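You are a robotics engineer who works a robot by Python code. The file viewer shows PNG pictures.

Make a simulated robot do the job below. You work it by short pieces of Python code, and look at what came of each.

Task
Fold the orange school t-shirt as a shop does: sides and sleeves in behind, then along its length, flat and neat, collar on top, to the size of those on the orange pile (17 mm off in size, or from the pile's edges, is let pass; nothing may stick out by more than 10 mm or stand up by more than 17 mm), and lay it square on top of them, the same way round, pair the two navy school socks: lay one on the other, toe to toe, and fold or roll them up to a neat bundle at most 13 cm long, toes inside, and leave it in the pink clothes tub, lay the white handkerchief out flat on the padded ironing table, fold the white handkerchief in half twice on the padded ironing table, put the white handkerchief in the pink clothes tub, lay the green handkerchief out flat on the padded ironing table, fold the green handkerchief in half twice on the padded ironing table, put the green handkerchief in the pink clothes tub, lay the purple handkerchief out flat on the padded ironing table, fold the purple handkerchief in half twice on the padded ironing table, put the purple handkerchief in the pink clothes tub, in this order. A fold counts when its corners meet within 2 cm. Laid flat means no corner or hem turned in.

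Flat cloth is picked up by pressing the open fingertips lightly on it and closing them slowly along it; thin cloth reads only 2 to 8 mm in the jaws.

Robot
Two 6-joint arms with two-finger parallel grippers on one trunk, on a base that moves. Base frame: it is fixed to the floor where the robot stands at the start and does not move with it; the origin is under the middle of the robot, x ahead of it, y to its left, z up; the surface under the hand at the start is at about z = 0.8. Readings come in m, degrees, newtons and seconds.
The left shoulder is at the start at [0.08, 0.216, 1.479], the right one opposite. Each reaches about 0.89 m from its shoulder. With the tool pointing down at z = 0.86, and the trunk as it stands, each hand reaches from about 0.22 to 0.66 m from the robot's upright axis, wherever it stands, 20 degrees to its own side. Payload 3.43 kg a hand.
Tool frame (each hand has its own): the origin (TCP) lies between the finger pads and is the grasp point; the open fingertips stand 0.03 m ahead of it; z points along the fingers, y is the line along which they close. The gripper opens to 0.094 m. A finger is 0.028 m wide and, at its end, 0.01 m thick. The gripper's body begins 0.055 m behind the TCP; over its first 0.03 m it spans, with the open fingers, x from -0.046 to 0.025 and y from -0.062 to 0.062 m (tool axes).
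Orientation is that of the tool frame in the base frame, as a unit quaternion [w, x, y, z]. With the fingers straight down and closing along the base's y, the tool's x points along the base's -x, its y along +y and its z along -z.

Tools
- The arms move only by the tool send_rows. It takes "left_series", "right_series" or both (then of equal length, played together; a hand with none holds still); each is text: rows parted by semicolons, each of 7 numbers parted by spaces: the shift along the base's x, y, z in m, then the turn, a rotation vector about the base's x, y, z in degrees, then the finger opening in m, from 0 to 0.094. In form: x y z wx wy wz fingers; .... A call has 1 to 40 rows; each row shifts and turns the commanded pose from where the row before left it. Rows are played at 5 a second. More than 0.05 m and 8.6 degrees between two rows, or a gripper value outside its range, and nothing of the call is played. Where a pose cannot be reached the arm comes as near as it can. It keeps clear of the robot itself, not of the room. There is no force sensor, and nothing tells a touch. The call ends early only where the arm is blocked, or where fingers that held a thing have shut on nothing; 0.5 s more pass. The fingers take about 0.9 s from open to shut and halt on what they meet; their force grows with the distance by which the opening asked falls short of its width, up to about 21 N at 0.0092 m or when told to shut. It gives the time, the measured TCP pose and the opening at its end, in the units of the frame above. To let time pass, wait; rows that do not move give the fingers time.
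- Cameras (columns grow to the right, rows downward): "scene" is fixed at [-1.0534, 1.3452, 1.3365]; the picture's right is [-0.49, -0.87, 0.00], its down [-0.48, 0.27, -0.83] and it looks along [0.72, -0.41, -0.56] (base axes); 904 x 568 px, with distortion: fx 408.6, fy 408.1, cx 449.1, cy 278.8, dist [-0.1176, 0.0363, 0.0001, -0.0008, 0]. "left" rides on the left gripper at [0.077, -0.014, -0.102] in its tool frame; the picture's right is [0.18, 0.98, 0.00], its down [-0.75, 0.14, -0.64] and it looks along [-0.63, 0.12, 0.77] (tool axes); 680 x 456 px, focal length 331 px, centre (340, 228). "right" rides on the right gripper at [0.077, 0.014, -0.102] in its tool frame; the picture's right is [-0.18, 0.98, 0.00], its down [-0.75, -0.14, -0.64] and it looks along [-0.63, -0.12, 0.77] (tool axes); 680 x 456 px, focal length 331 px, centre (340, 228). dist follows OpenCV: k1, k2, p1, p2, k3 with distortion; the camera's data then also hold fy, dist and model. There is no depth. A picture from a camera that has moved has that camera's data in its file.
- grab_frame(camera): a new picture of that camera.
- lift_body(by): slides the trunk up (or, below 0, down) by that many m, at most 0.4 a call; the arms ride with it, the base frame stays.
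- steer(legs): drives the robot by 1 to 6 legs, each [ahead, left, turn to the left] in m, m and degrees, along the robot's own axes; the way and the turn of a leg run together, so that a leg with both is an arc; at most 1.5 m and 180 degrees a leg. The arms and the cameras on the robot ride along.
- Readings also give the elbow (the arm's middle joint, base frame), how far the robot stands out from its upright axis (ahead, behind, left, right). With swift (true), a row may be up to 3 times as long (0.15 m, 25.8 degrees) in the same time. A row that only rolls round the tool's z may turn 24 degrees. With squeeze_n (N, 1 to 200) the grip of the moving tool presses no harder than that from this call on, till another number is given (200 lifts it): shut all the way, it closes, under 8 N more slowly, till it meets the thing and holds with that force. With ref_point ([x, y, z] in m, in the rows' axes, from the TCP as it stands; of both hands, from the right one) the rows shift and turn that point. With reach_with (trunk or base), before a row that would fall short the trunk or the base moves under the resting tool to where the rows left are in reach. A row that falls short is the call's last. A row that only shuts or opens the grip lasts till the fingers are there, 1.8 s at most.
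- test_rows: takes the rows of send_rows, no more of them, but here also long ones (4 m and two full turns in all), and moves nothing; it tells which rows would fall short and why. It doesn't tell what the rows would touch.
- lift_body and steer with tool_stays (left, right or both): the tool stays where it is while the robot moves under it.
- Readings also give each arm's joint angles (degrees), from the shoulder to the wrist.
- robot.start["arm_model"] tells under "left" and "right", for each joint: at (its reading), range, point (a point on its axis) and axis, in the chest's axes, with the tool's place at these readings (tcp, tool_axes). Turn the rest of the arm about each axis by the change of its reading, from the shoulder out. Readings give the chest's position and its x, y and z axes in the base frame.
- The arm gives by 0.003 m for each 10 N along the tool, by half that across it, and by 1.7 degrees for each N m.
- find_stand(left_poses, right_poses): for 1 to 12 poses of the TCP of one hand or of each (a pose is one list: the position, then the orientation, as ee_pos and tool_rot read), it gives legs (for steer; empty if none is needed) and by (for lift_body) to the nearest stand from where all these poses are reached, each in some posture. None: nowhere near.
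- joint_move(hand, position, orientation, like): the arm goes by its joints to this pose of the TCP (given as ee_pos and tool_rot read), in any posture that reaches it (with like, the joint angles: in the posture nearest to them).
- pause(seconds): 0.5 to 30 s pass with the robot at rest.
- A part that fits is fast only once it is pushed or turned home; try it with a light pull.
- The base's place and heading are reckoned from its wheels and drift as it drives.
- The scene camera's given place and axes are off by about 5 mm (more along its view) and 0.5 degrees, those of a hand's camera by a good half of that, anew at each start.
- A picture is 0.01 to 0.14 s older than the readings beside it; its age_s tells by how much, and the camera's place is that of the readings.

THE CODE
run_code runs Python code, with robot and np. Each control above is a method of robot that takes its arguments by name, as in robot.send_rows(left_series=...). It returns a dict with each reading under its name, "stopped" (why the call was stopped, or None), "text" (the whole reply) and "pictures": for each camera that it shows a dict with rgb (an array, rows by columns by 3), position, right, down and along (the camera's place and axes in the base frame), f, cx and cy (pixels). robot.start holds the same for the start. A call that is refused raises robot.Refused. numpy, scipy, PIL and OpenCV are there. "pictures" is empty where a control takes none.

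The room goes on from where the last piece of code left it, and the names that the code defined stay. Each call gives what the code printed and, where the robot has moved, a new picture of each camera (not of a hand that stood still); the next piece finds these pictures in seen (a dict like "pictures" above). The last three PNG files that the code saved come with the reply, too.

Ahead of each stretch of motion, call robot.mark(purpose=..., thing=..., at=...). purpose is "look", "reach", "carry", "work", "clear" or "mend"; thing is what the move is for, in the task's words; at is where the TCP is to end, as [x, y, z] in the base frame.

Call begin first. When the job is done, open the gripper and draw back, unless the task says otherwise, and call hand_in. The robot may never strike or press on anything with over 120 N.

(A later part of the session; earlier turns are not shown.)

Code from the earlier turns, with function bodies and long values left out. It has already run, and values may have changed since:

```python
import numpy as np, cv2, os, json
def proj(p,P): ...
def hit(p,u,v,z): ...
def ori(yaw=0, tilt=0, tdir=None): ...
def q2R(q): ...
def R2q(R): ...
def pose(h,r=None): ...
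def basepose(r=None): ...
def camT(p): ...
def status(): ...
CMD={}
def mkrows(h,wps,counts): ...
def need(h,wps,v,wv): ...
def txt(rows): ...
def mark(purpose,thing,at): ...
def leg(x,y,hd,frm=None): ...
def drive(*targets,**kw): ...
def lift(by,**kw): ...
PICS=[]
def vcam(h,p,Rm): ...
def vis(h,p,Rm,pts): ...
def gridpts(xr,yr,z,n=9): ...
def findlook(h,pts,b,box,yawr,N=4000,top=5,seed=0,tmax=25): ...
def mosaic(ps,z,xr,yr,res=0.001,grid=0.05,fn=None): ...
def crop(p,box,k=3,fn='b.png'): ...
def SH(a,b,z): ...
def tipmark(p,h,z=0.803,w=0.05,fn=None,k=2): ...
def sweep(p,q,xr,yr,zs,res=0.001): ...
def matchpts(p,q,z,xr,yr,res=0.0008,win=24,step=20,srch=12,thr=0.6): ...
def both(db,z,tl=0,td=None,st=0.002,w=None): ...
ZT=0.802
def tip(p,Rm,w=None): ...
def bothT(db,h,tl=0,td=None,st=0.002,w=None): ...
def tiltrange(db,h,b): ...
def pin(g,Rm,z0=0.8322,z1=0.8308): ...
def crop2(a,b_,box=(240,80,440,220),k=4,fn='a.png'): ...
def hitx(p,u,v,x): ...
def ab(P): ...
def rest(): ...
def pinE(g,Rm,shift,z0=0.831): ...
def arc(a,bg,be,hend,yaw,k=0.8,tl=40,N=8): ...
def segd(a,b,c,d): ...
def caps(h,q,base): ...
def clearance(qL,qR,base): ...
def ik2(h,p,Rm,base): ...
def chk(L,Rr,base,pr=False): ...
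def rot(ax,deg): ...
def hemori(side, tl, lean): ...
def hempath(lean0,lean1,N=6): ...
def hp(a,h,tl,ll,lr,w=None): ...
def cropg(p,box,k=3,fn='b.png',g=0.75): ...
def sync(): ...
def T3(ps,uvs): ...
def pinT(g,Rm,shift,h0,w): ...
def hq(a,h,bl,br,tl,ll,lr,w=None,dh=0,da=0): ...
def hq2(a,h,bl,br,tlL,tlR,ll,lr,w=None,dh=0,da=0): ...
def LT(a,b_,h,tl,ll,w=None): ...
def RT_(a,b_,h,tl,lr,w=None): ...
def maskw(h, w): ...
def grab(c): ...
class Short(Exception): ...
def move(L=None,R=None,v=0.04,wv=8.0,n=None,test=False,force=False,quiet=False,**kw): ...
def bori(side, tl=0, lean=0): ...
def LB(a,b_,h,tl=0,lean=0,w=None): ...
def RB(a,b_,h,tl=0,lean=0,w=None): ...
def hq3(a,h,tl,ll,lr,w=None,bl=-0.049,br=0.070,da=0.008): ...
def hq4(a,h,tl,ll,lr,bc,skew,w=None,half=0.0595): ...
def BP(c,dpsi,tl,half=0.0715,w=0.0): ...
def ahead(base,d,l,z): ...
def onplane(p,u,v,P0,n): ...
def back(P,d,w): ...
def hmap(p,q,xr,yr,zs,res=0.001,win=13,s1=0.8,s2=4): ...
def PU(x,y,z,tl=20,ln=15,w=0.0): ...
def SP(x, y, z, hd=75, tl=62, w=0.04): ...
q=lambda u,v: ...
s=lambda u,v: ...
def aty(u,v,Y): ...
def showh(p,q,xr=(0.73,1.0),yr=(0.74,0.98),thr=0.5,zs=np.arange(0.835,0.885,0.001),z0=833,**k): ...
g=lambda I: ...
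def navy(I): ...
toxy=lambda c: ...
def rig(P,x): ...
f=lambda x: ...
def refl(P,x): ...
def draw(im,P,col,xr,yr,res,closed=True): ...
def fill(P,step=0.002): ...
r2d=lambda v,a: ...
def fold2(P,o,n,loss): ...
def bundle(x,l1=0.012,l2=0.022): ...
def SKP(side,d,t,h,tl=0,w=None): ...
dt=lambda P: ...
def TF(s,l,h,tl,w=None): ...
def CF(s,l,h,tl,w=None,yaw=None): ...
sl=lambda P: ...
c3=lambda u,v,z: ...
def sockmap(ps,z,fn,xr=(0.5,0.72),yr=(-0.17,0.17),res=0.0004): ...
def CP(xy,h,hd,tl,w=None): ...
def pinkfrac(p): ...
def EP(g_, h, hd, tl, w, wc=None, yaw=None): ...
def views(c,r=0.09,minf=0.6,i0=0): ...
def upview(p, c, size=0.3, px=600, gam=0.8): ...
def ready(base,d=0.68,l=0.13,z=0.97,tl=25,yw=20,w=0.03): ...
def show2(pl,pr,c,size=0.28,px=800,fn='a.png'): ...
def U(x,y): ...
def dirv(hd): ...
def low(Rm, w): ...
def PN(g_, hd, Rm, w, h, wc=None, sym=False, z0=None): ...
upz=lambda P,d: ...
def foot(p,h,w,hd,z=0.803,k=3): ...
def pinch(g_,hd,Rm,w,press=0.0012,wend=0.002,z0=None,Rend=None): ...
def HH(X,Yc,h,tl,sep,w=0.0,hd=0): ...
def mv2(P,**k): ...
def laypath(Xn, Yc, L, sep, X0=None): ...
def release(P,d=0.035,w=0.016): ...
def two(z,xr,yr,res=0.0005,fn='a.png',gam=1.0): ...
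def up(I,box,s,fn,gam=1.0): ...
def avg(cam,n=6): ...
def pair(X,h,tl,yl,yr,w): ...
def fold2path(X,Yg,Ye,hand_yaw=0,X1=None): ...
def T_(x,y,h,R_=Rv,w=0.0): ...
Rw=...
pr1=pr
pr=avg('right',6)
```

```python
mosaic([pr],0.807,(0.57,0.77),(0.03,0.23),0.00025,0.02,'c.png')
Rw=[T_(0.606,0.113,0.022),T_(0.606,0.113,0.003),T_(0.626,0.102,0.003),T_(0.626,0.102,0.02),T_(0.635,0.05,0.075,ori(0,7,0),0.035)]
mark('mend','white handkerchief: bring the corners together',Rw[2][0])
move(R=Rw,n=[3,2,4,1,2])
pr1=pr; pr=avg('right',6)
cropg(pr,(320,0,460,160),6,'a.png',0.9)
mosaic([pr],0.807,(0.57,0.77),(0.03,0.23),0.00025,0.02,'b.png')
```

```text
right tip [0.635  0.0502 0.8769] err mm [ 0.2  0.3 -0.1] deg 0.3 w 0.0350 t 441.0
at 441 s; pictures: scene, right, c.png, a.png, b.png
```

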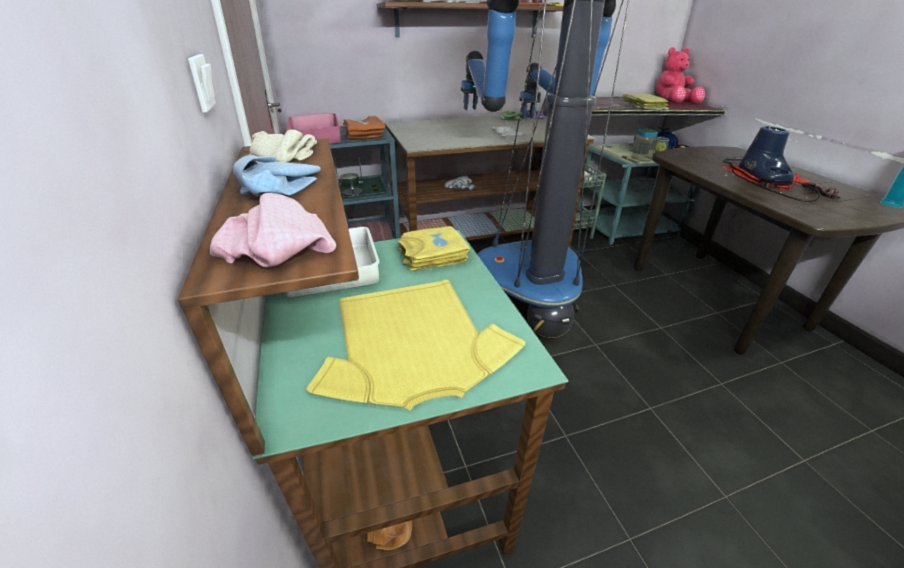

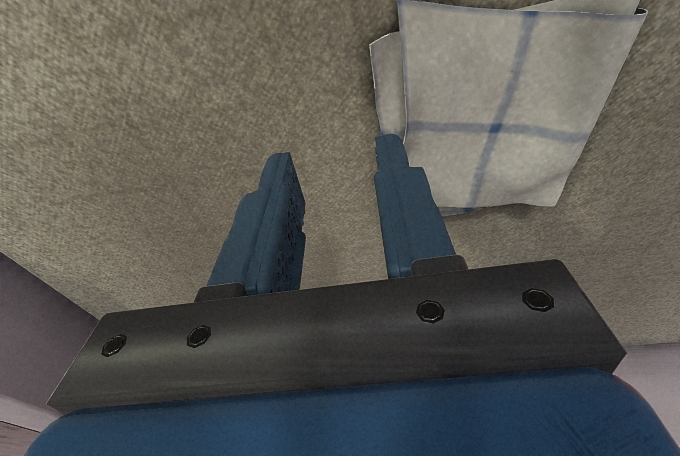

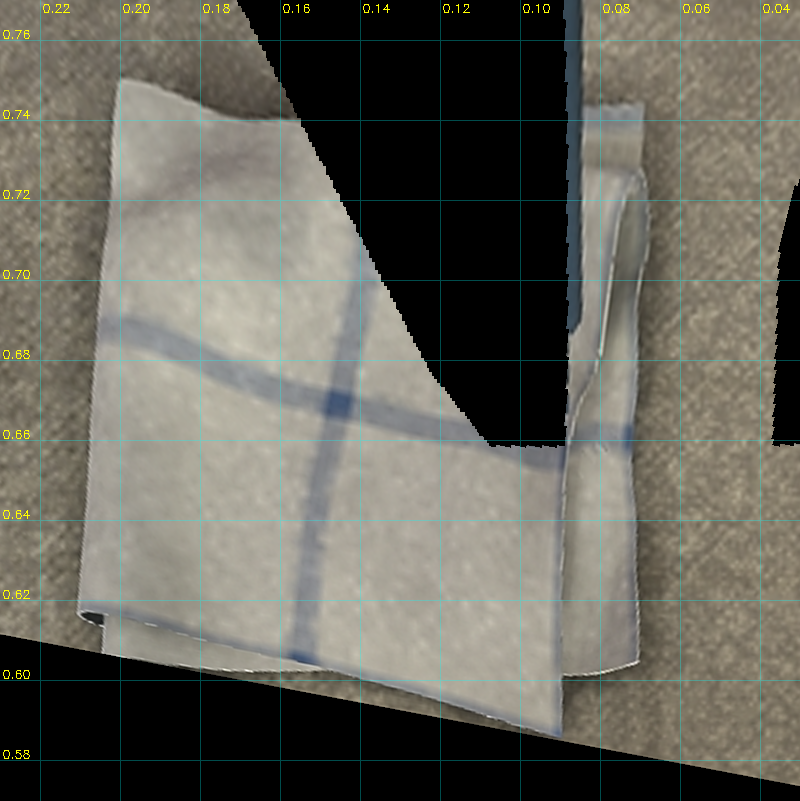

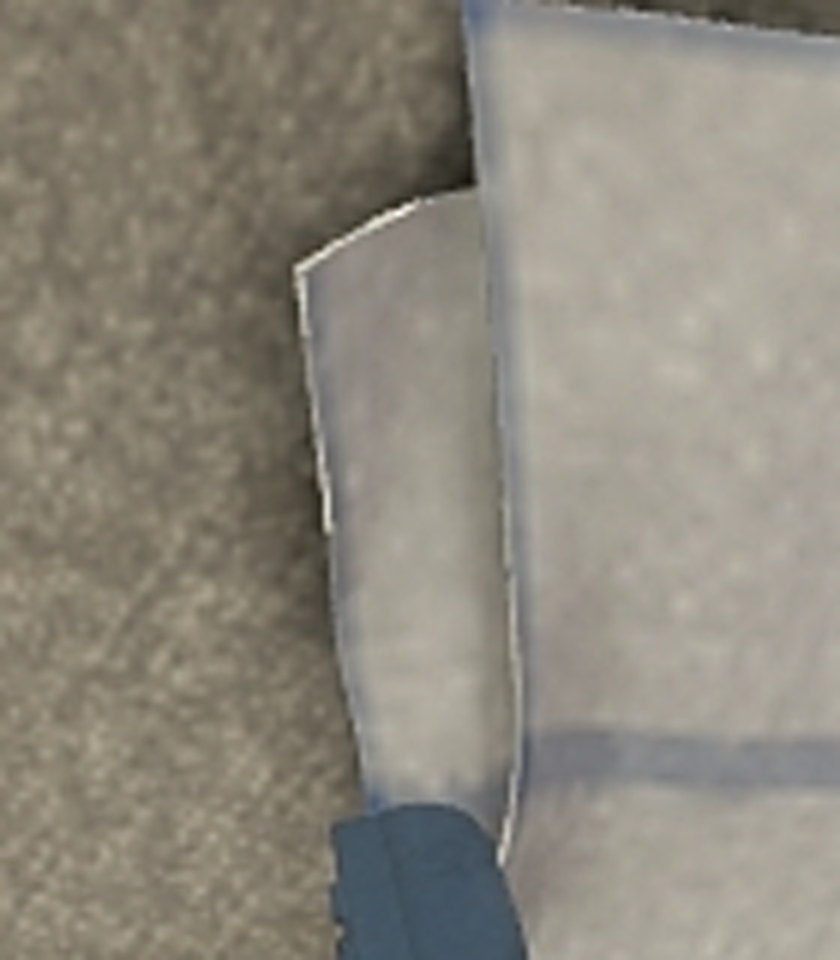

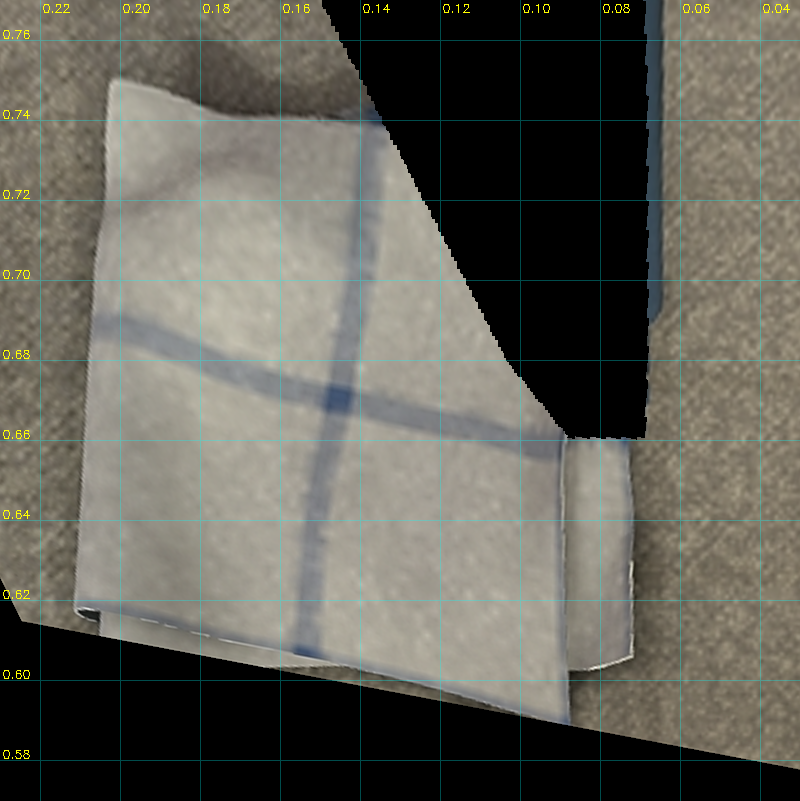

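```python
RR=ori(0,28,90); RL=ori(0,28,-90)
def TL(x,y,h,R_,w=0.0): return tip((x,y,ZT+h+low(R_,w)),R_,w)
Rw=[TL(0.626,0.076,0.02,RR),TL(0.626,0.081,-0.0005,RR),(None,None,0.0),(None,None,0.0),(None,None,0.0)]
Lw=[TL(0.69,0.135,0.04,RL),TL(0.688,0.120,0.018,RL),TL(0.688,0.117,0.0003,RL),TL(0.708,0.108,0.0003,RL),TL(0.708,0.115,0.03,RL)]
B=(0.201,0.175,-0.5,1.3937)
print(chk(Lw,[Rw[0]]+[Rw[1]]*4,B,True))
move(L=Lw,R=Rw,n=[4,2,2,4,2],test=True)
```

```text
[-19.  12.   0.  85.  26. -88.  21.] [ -2.  -1.   0.  99.  28. -96.   4.] (0, 0, 36)
[-21.  13.   0.  81.  26. -83.  21.] [ -2.  -1.   0.  95.  28. -92.   3.] (0, 0, 19)
[-21.  13.   0.  77.  26. -80.  20.] [ -2.  -1.   0.  95.  28. -92.   3.] (0, 0, 15)
[-21.  17.   0.  71.  26. -79.  19.] [ -2.  -1.   0.  95.  28. -92.   3.] (0, 0, 25)
[-21.  16.   0.  78.  26. -84.  21.] [ -2.  -1.   0.  95.  28. -92.   3.] (0, 0, 33)
[(0, 0, 36), (0, 0, 19), (0, 0, 15), (0, 0, 25), (0, 0, 33)]
16 rows [6, 2, 2, 4, 2] every row is in reach
at 441 s; pictures: scene
```

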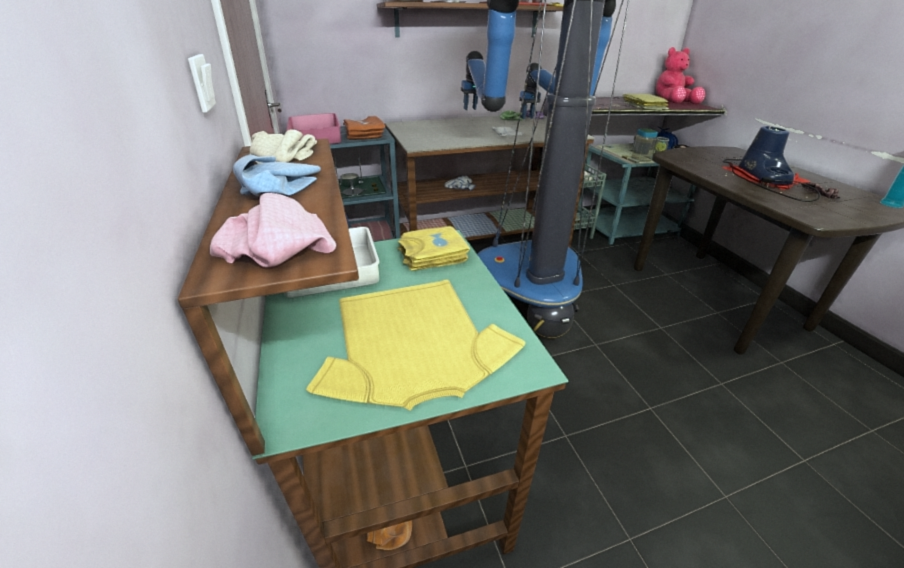

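```python
RR=ori(0,33,90); RL=ori(0,33,-90)
Rw=[TL(0.624,0.075,0.02,RR),TL(0.624,0.080,-0.0005,RR),(None,None,0.0),(None,None,0.0),(None,None,0.0)]
Lw=[TL(0.69,0.14,0.04,RL),TL(0.688,0.120,0.018,RL),TL(0.688,0.116,0.0003,RL),TL(0.708,0.107,0.0003,RL),TL(0.708,0.118,0.03,RL)]
print(chk(Lw,[Rw[0]]+[Rw[1]]*4,B))
mark('mend','white handkerchief: bring the corners together',Lw[3][0])
move(L=Lw,R=Rw,n=[4,2,2,4,2])
pr=avg('right',4); pl=avg('left',4)
two(0.807,(0.57,0.77),(0.03,0.23),0.00025,'two.png',1.0)
```

```text
[(0, 0, 58), (0, 0, 36), (0, 0, 31), (0, 0, 38), (0, 0, 50)]
left tip [0.7082 0.1179 0.8355] err mm [ 0.3 -0.  -0.4] deg 0.2 w 0.0000 t 444.7
right tip [0.6245 0.0799 0.8056] err mm [0.5 0.1 0.4] deg 0.4 w 0.0000 t 444.7
at 445 s; pictures: scene, right, left, two.png
```

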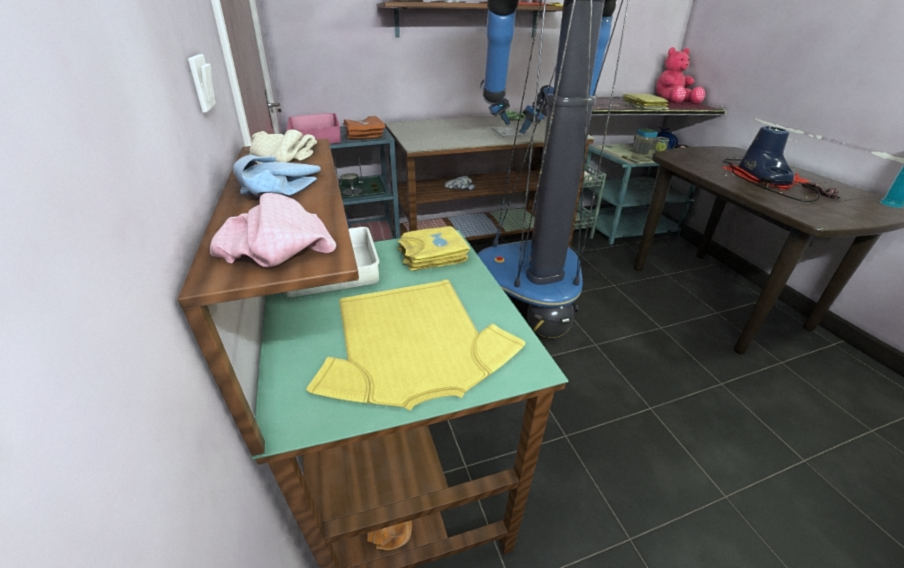

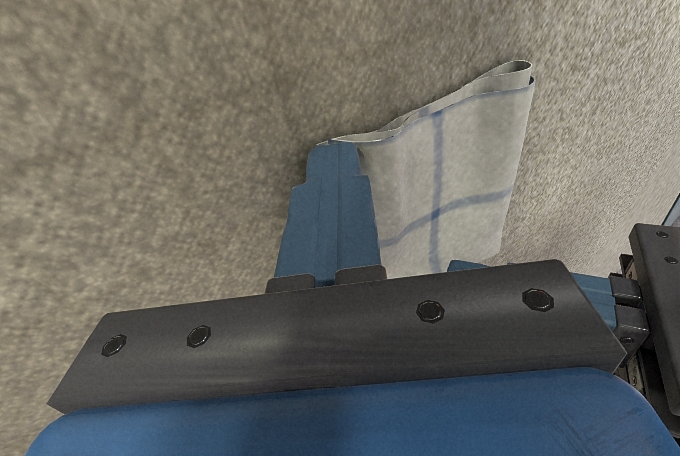

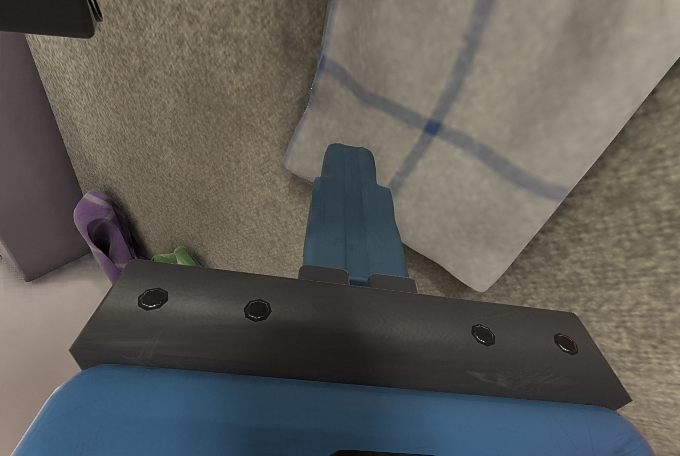

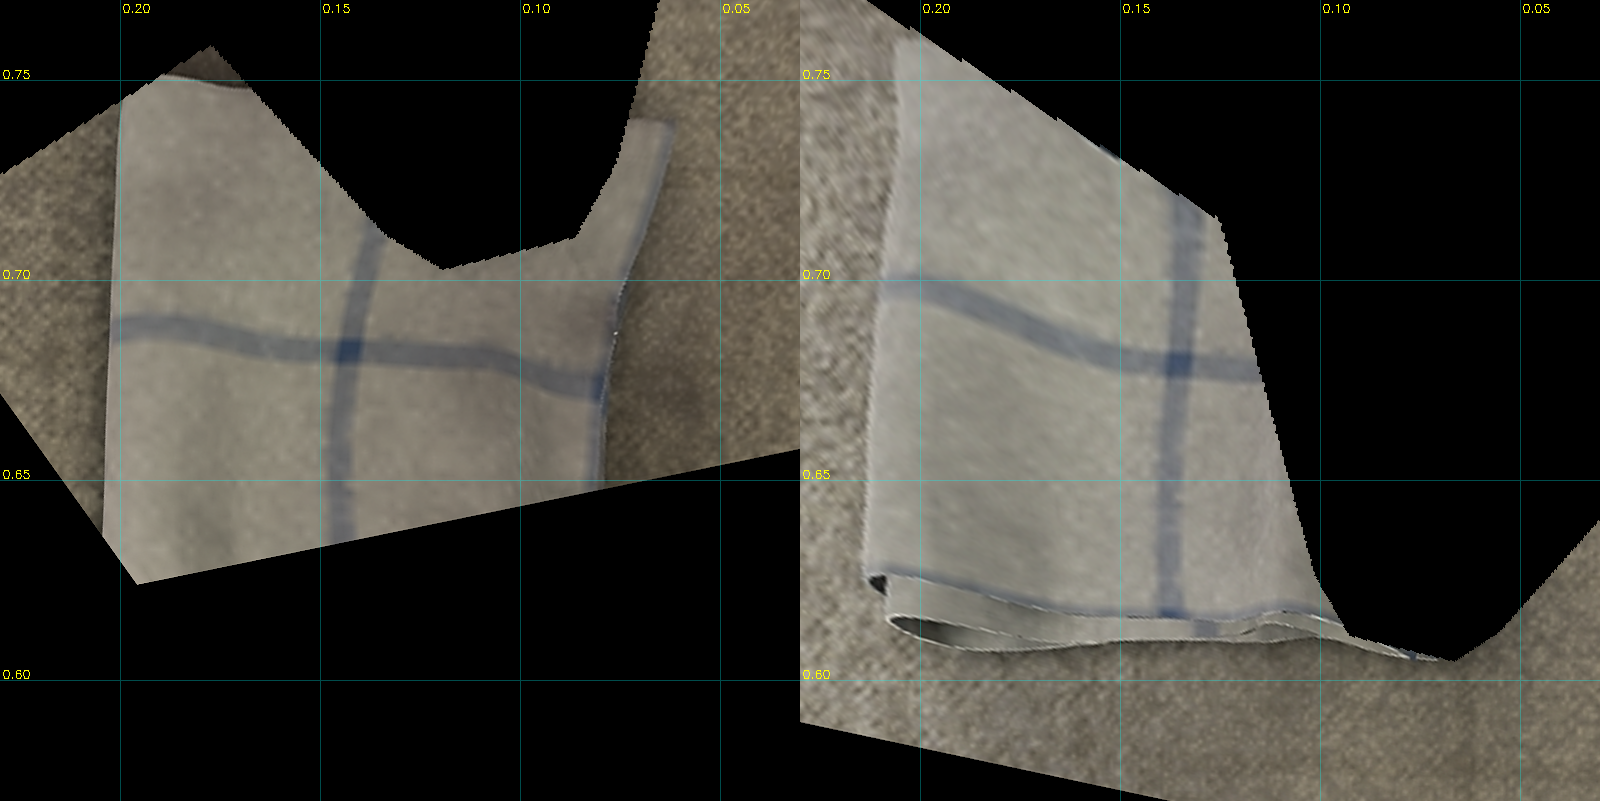

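```python
Rw=[TL(0.624,0.076,0.02,RR),T_(0.625,0.035,0.08,ori(0,15,70),0.035)]
Lw=[TL(0.70,0.15,0.05,ori(0,22,-90),0.01),T_(0.685,0.215,0.06,ori(0,3,-90),0.04)]
print(chk(Lw,Rw,B))
mark('clear','white handkerchief',Rw[-1][0])
move(L=Lw,R=Rw,n=[2,3])
pr=avg('right',6); pl=avg('left',4)
cropg(pr,(290,0,430,160),6,'a.png',0.9)
two(0.806,(0.57,0.77),(0.03,0.23),0.00025,'two.png',1.0)
```

```text
[(0, 0, 56), (0, 0, 78)]
left tip [0.6852 0.2145 0.8628] err mm [ 0.3 -0.6  0.8] deg 0.3 w 0.0397 t 446.2
right tip [0.6257 0.0357 0.8833] err mm [0.8 0.9 1.3] deg 0.3 w 0.0350 t 446.2
at 446 s; pictures: scene, right, left, a.png, two.png
```

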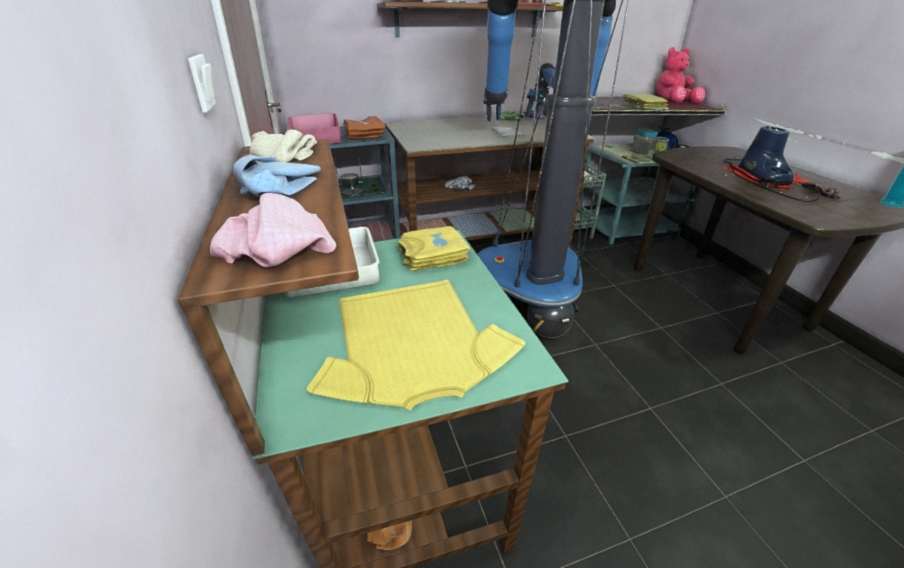

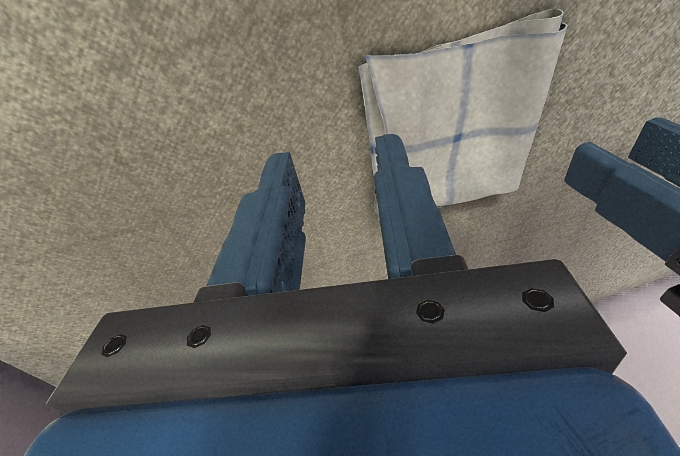

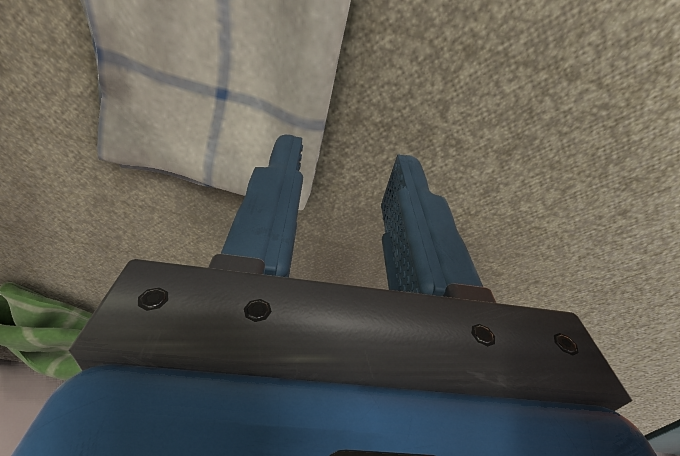

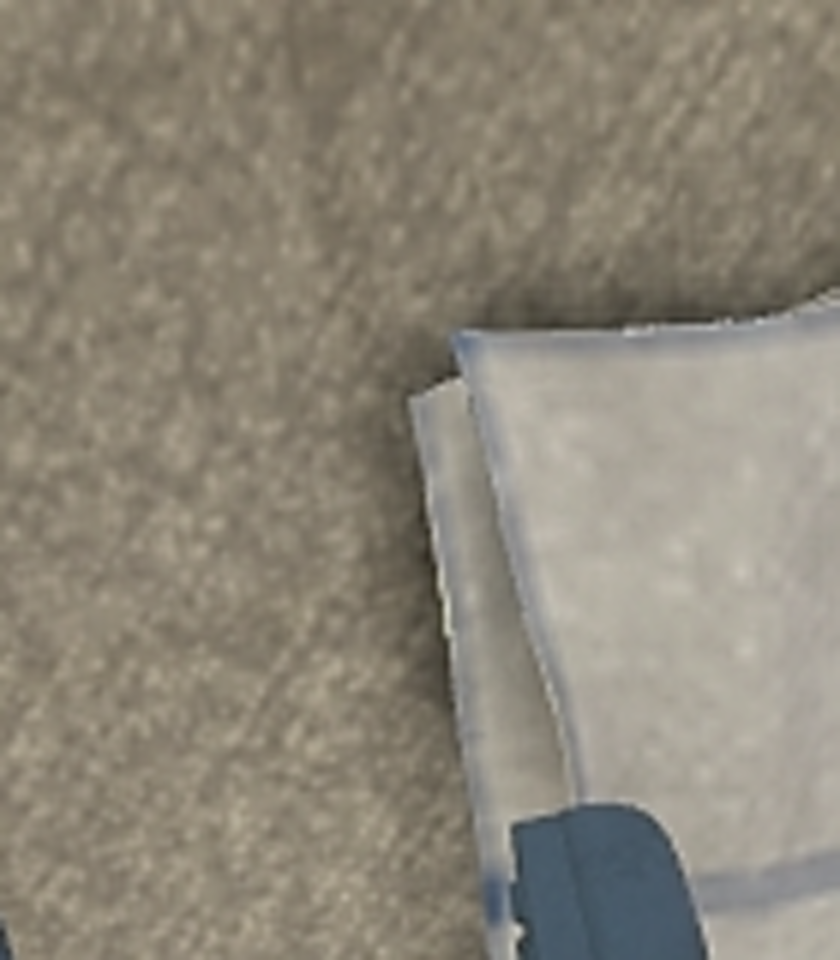

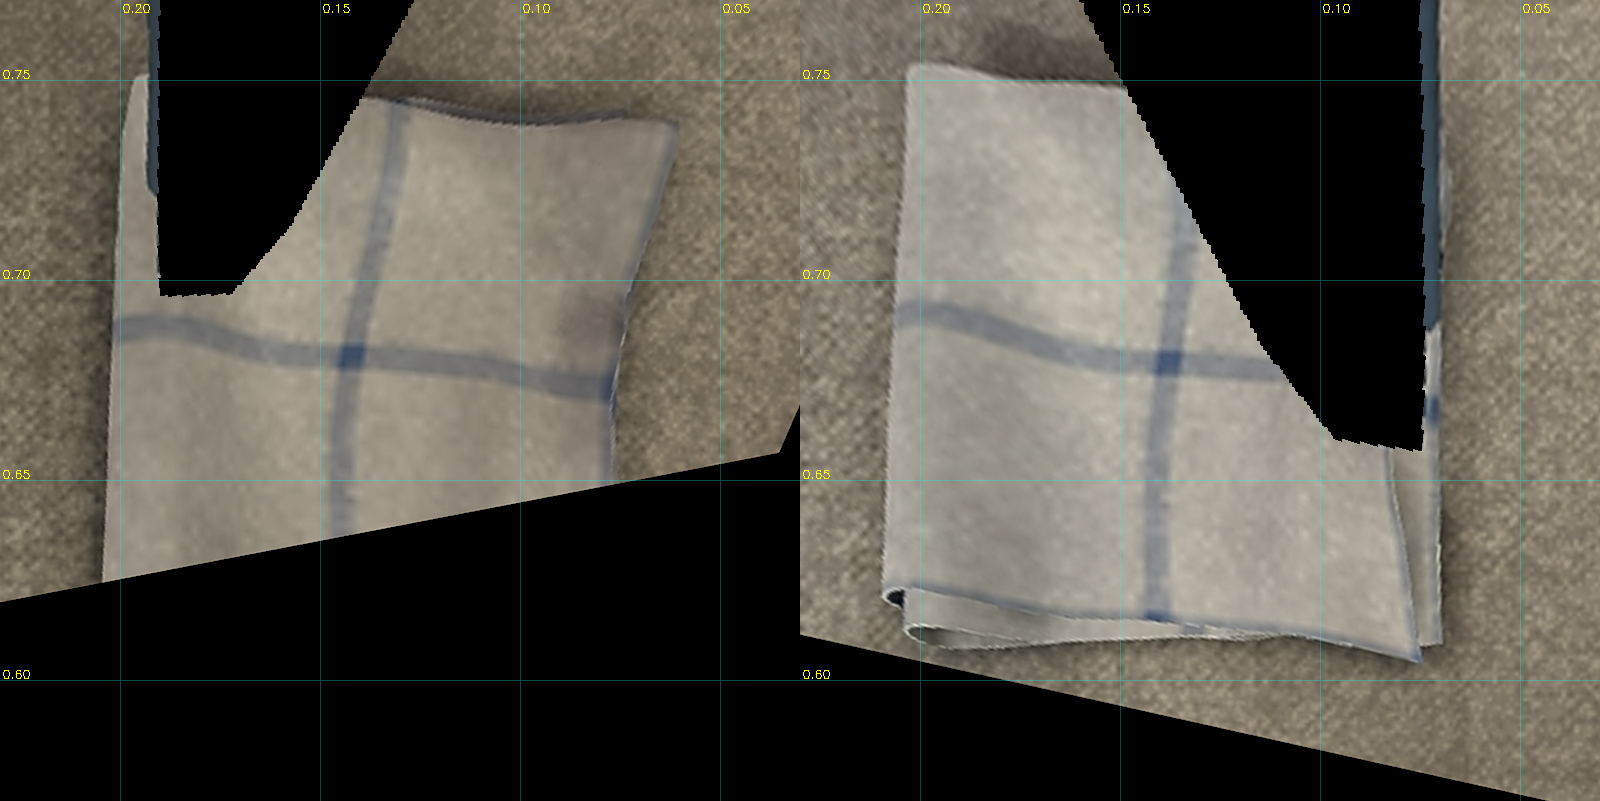

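```python
robot.pause(seconds=1.0)
Rm=ori(0,3,-90)
Lw=pinch((0.683,0.180),-90,Rm,0.034,press=0.0010,wend=0.006)
mark('reach','white handkerchief: folded edge',Lw[2][0])
move(L=Lw,n=[2,2,7,1])
pr=avg('right',3); pl=avg('left',3)
cropg(pl,(220,0,460,220),4,'a.png',0.8)
```

```text
left tip [0.684  0.1833 0.8037] err mm [1.  0.2 2.2] deg 0.2 w 0.0090 t 449.6
at 450 s; pictures: scene, left, a.png
```

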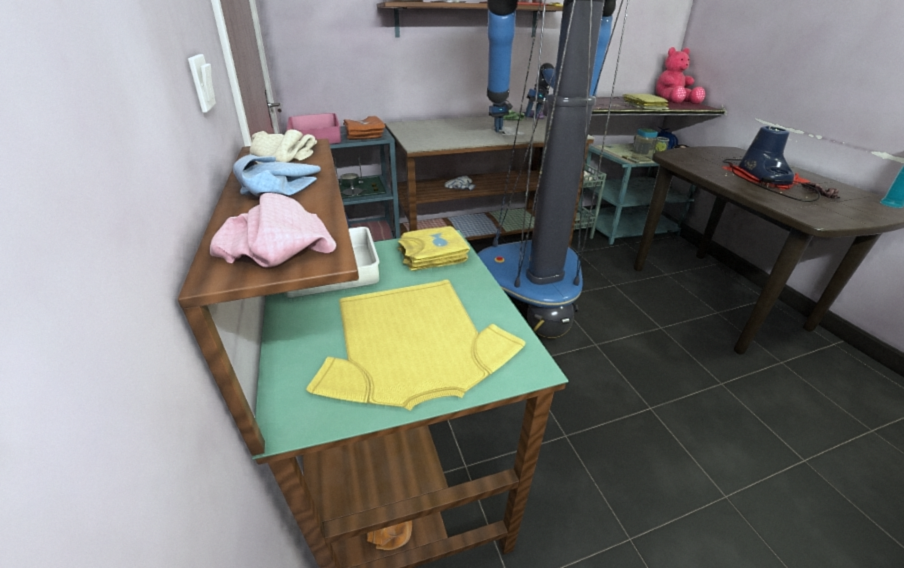

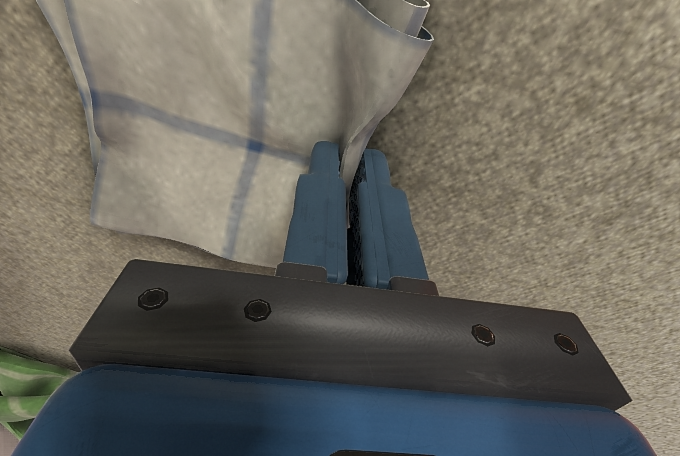

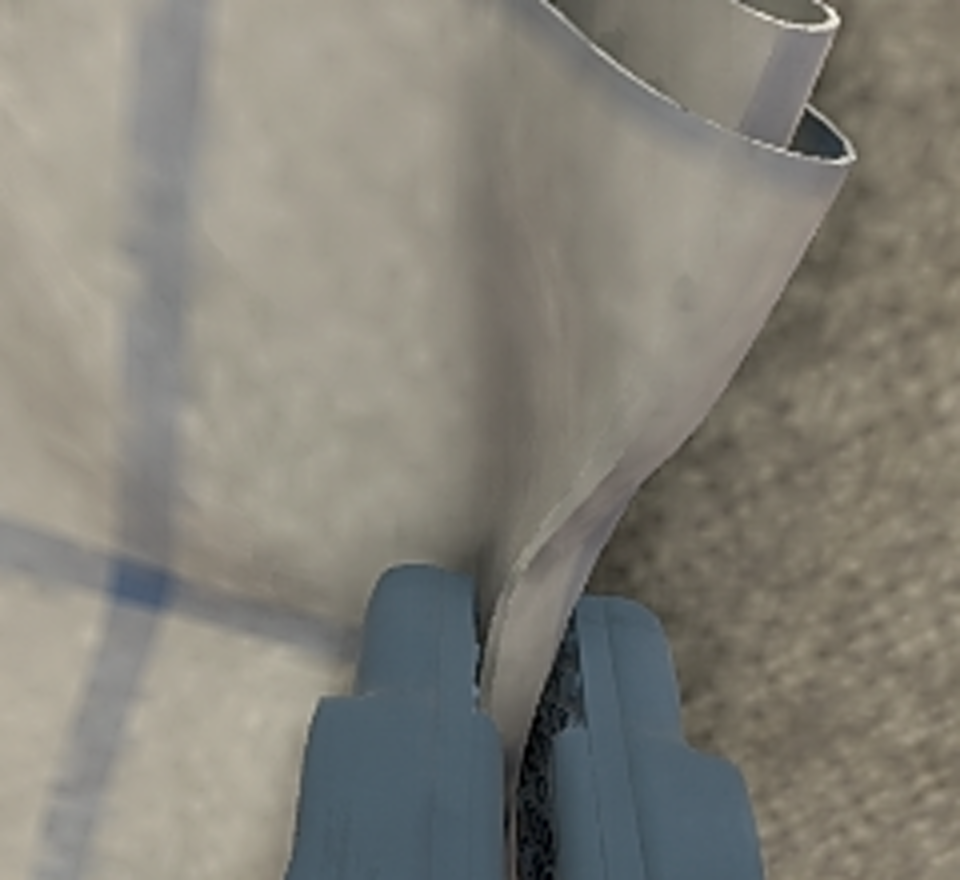

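```python
Lw=[T_(0.685,0.172,0.035,ori(0,2,0)),T_(0.69,0.15,0.085,ori(0,8,0)),T_(0.72,0.17,0.15,ori(-15,16,0))]
Rw=[T_(0.635,0.0,0.10,ori(5,15,50),0.035),T_(0.66,-0.05,0.13,ori(15,18,30),0.03),T_(0.72,-0.09,0.17,ori(25,22,20),0.03)]
print(chk(Lw,Rw,B))
mark('carry','white handkerchief',np.array([0.925,1.075,0.85]))
move(L=Lw,R=Rw,v=0.025)
pr=avg('right',2); pl=avg('left',2)
```

```text
[(0, 0, 76), (0, 0, 79), (0, 0, 119)]
left tip [0.7205 0.1702 0.9527] err mm [0.5 0.2 0.8] deg 0.1 w 0.0029 t 452.0
right tip [ 0.7203 -0.0896  0.9719] err mm [ 0.2  0.6 -0.1] deg 0.3 w 0.0302 t 452.0
at 452 s; pictures: scene, right, left
```

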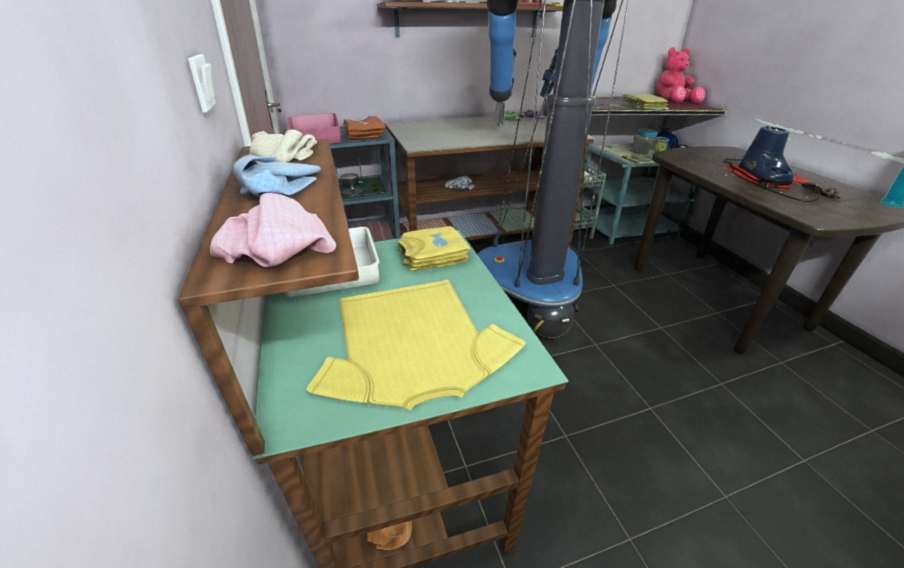

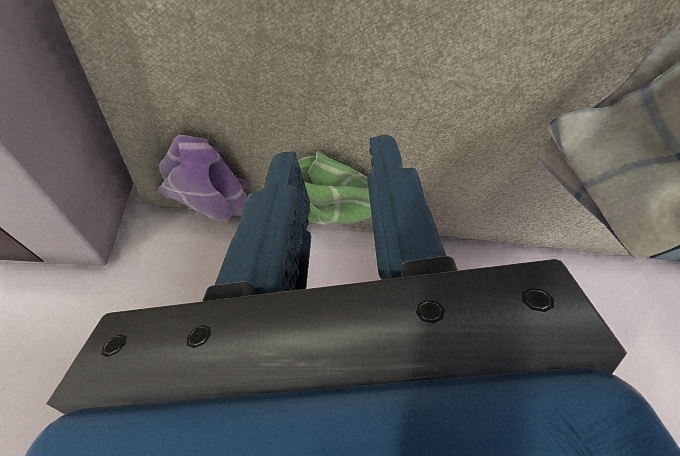

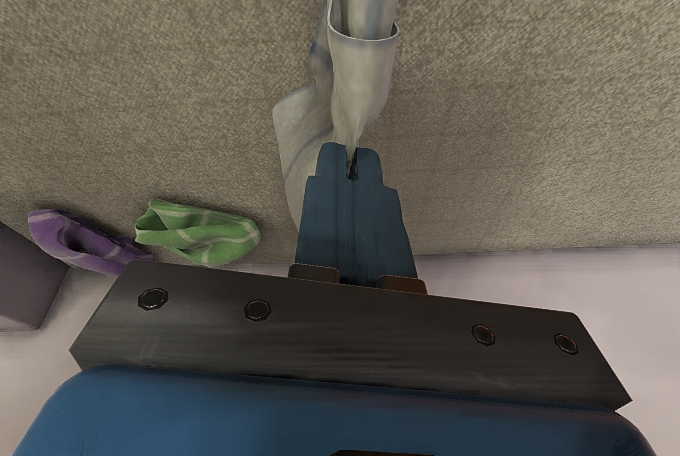

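```python
PICS['g_l0'],PICS['g_r0']=pl,pr
Lw=[tip((0.80,0.35,1.0),ori(-52,24,0),0.0),tip((0.90,0.53,1.035),ori(-90,30,0),0.0)]
print(chk(Lw,[CMD['right']]*2,B,True))
def tubpath(Xe,Y,zf,L=0.112,tl=36):
    return [tip((Xe+L-0.008,Y,zf+L+0.03),ori(-90,tl-2,0),0.0),tip((Xe+L-0.012,Y,zf+L+0.002),ori(-90,tl,0),0.0),tip((Xe+L-0.032,Y,zf+L-0.012),ori(-90,tl,0),0.0),tip((Xe+0.05,Y,zf+0.072),ori(-90,tl,0),0.0),tip((Xe+0.02,Y,zf+0.04),ori(-90,tl,0),0.0),tip((Xe,Y,zf+0.015),ori(-90,tl,0),0.0)]
TP=tubpath(0.915,1.08,0.805)
for cz in(1.39,1.36): print(chk(TP,[tip((0.69,0.455,0.97),ori(25,22,20))]*6,(0.172,0.72,0,cz),True))
move(L=Lw,v=0.04)
drive((0.172,0.72,0)); sync()
pl=avg('left',3)
mosaic([pl],0.879,(0.68,1.10),(0.90,1.30),0.0005,0.05,'a.png')
```

```text
Traceback (most recent call last):
  File "code234", line 2, in <module>
    PICS['g_l0'],PICS['g_r0']=pl,pr
    ~~~~^^^^^^^^
TypeError: list indices must be integers or slices, not str
at 452 s; pictures: none, as the robot has not moved
```

```python
gl0,gr0=pl,pr
Lw=[tip((0.80,0.35,1.0),ori(-52,24,0),0.0),tip((0.90,0.53,1.035),ori(-90,30,0),0.0)]
print(chk(Lw,[CMD['right']]*2,B,True))
def tubpath(Xe,Y,zf,L=0.112,tl=36):
    return [tip((Xe+L-0.008,Y,zf+L+0.03),ori(-90,tl-2,0),0.0),tip((Xe+L-0.012,Y,zf+L+0.002),ori(-90,tl,0),0.0),tip((Xe+L-0.032,Y,zf+L-0.012),ori(-90,tl,0),0.0),tip((Xe+0.05,Y,zf+0.072),ori(-90,tl,0),0.0),tip((Xe+0.02,Y,zf+0.04),ori(-90,tl,0),0.0),tip((Xe,Y,zf+0.015),ori(-90,tl,0),0.0)]
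TP=tubpath(0.915,1.08,0.805)
for cz in(1.39,1.36): print(chk(TP,[tip((0.69,0.455,0.97),ori(25,22,20))]*6,(0.172,0.72,0,cz),True))
move(L=Lw,v=0.04)
drive((0.172,0.72,0)); sync()
pl=avg('left',3)
mosaic([pl],0.879,(0.68,1.10),(0.90,1.30),0.0005,0.05,'a.png')
```

```text
[  -5.   17.    0.  108.   -2. -102.  -48.] [  12.    8.    0.  117.   12. -106.  -32.] (0, 0, 311)
[  16.   33.    0.   88.    8.  -91. -103.] [  12.    8.    0.  117.   12. -106.  -32.] (0, 0, 327)
[(0, 0, 311), (0, 0, 327)]
[  13.   63.    0.   12.   10.  -40. -108.] [  13.    7.    0.  118.   12. -106.  -32.] (11, 0, 327)
[  13.   60.    0.   12.   12.  -35. -110.] [  13.    7.    0.  118.   12. -106.  -32.] (14, 0, 327)
[  13.   59.    0.   12.   13.  -36. -112.] [  13.    7.    0.  118.   12. -106.  -32.] (4, 0, 327)
[  14.   47.    0.   31.   12.  -43. -110.] [  13.    7.    0.  118.   12. -106.  -32.] (0, 0, 327)
[  15.   40.    0.   39.   13.  -44. -111.] [  13.    7.    0.  118.   12. -106.  -32.] (0, 0, 327)
[  15.   36.    0.   40.   13.  -42. -113.] [  13.    7.    0.  118.   12. -106.  -32.] (0, 0, 327)
[(11, 0, 327), (14, 0, 327), (4, 0, 327), (0, 0, 327), (0, 0, 327), (0, 0, 327)]
[  13.   66.    0.   12.   10.  -45. -108.] [  13.   10.    0.  121.   12. -111.  -31.] (3, 0, 327)
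[  13.   63.    0.   12.   12.  -40. -110.] [  13.   10.    0.  121.   12. -111.  -31.] (4, 0, 327)
[  13.   53.    0.   30.   11.  -48. -108.] [  13.   10.    0.  121.   12. -111.  -31.] (0, 0, 327)
[  14.   44.    0.   42.   11.  -51. -108.] [  13.   10.    0.  121.   12. -111.  -31.] (0, 0, 327)
[  15.   37.    0.   48.   11.  -51. -109.] [  13.   10.    0.  121.   12. -111.  -31.] (0, 0, 327)
[  15.   34.    0.   50.   12.  -50. -110.] [  13.   10.    0.  121.   12. -111.  -31.] (0, 0, 327)
[(3, 0, 327), (4, 0, 327), (0, 0, 327), (0, 0, 327), (0, 0, 327), (0, 0, 327)]
left tip [0.9003 0.5301 1.0357] err mm [0.3 0.1 0.7] deg 0.3 w 0.0029 t 456.4
left [0.862  1.058  1.0608] z-axis [ 0.498 -0.002 -0.867] yaw -90.2 w 0.0029 q [15.9, 32.8, 0.0, 87.8, 7.6, -91.6, -103.6]
right [0.6869 0.4344 1.0005] z-axis [ 0.355  0.121 -0.927] yaw 24.3 w 0.0302 q [11.9, 7.6, 0.0, 117.2, 11.7, -105.4, -32.0]
base [ 0.1776  0.7043 -0.5     1.3937] t 459.8 stopped None
at 460 s; pictures: scene, right, left, a.png
```

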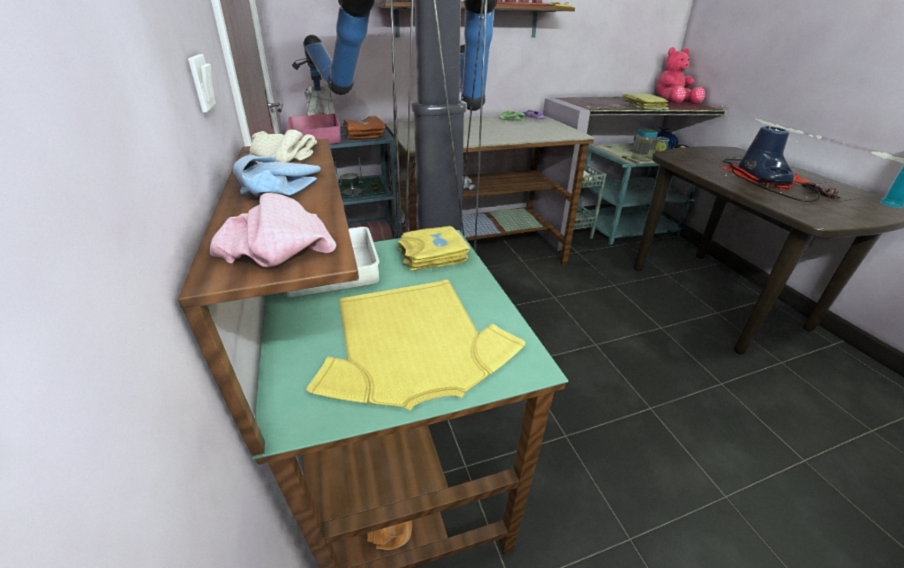

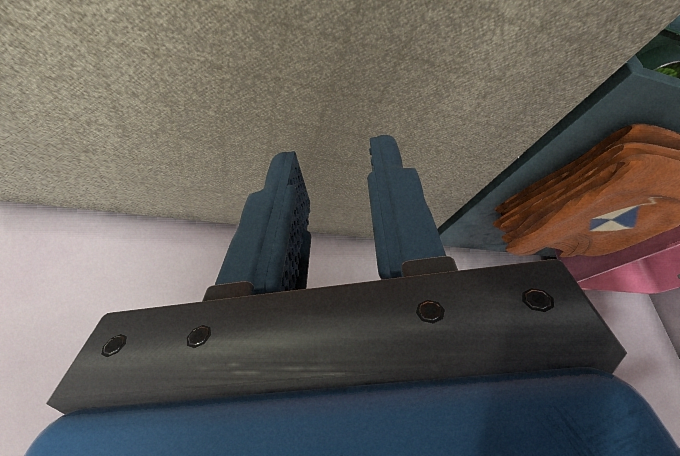

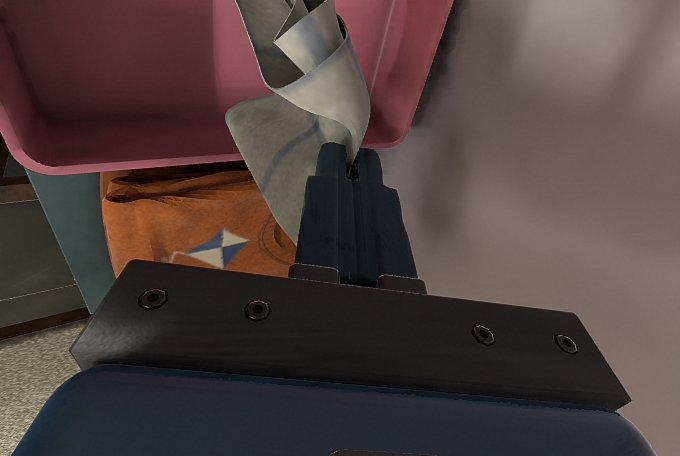

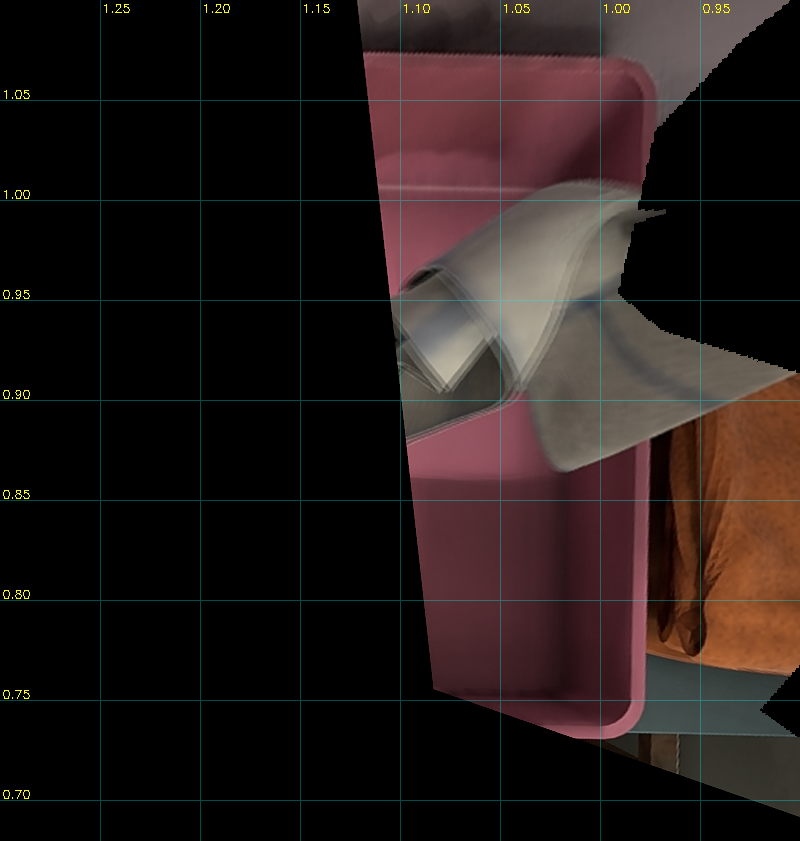

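```python
ps=avg('scene',6); pl=avg('left',1)
cropg(ps,(280,60,380,150),10,'a.png',0.7); cropg(pl,(190,0,420,260),4,'b.png',0.6)
P_,R_,_=pose('left'); tp=P_+0.03*R_[:,2]; print(tp)
def sph(p,u,v,c,r):
    o=np.array(p['position']); d=hit(p,u,v,0.8)-o; d/=np.linalg.norm(d); b=d@(c-o); q=b*b-(c-o)@(c-o)+r*r
    return [(o+d*(b+s*np.sqrt(q))-c).round(3) for s in(-1,1)] if q>0 else None
print(sph(pl,225,112,tp,0.125),sph(pl,268,88,tp,0.065))
print(proj(ps,tp),proj(ps,tp-[0,0,0.11]))
```

```text
[0.877  1.0579 1.0348]
[array([-0.071,  0.064,  0.081]), array([-0.019, -0.023, -0.121])] [array([-0.044,  0.044,  0.02 ]), array([-0.012,  0.014, -0.062])]
[322.8571  89.7077] [326.0341 112.7342]
at 461 s; pictures: a.png, b.png
```

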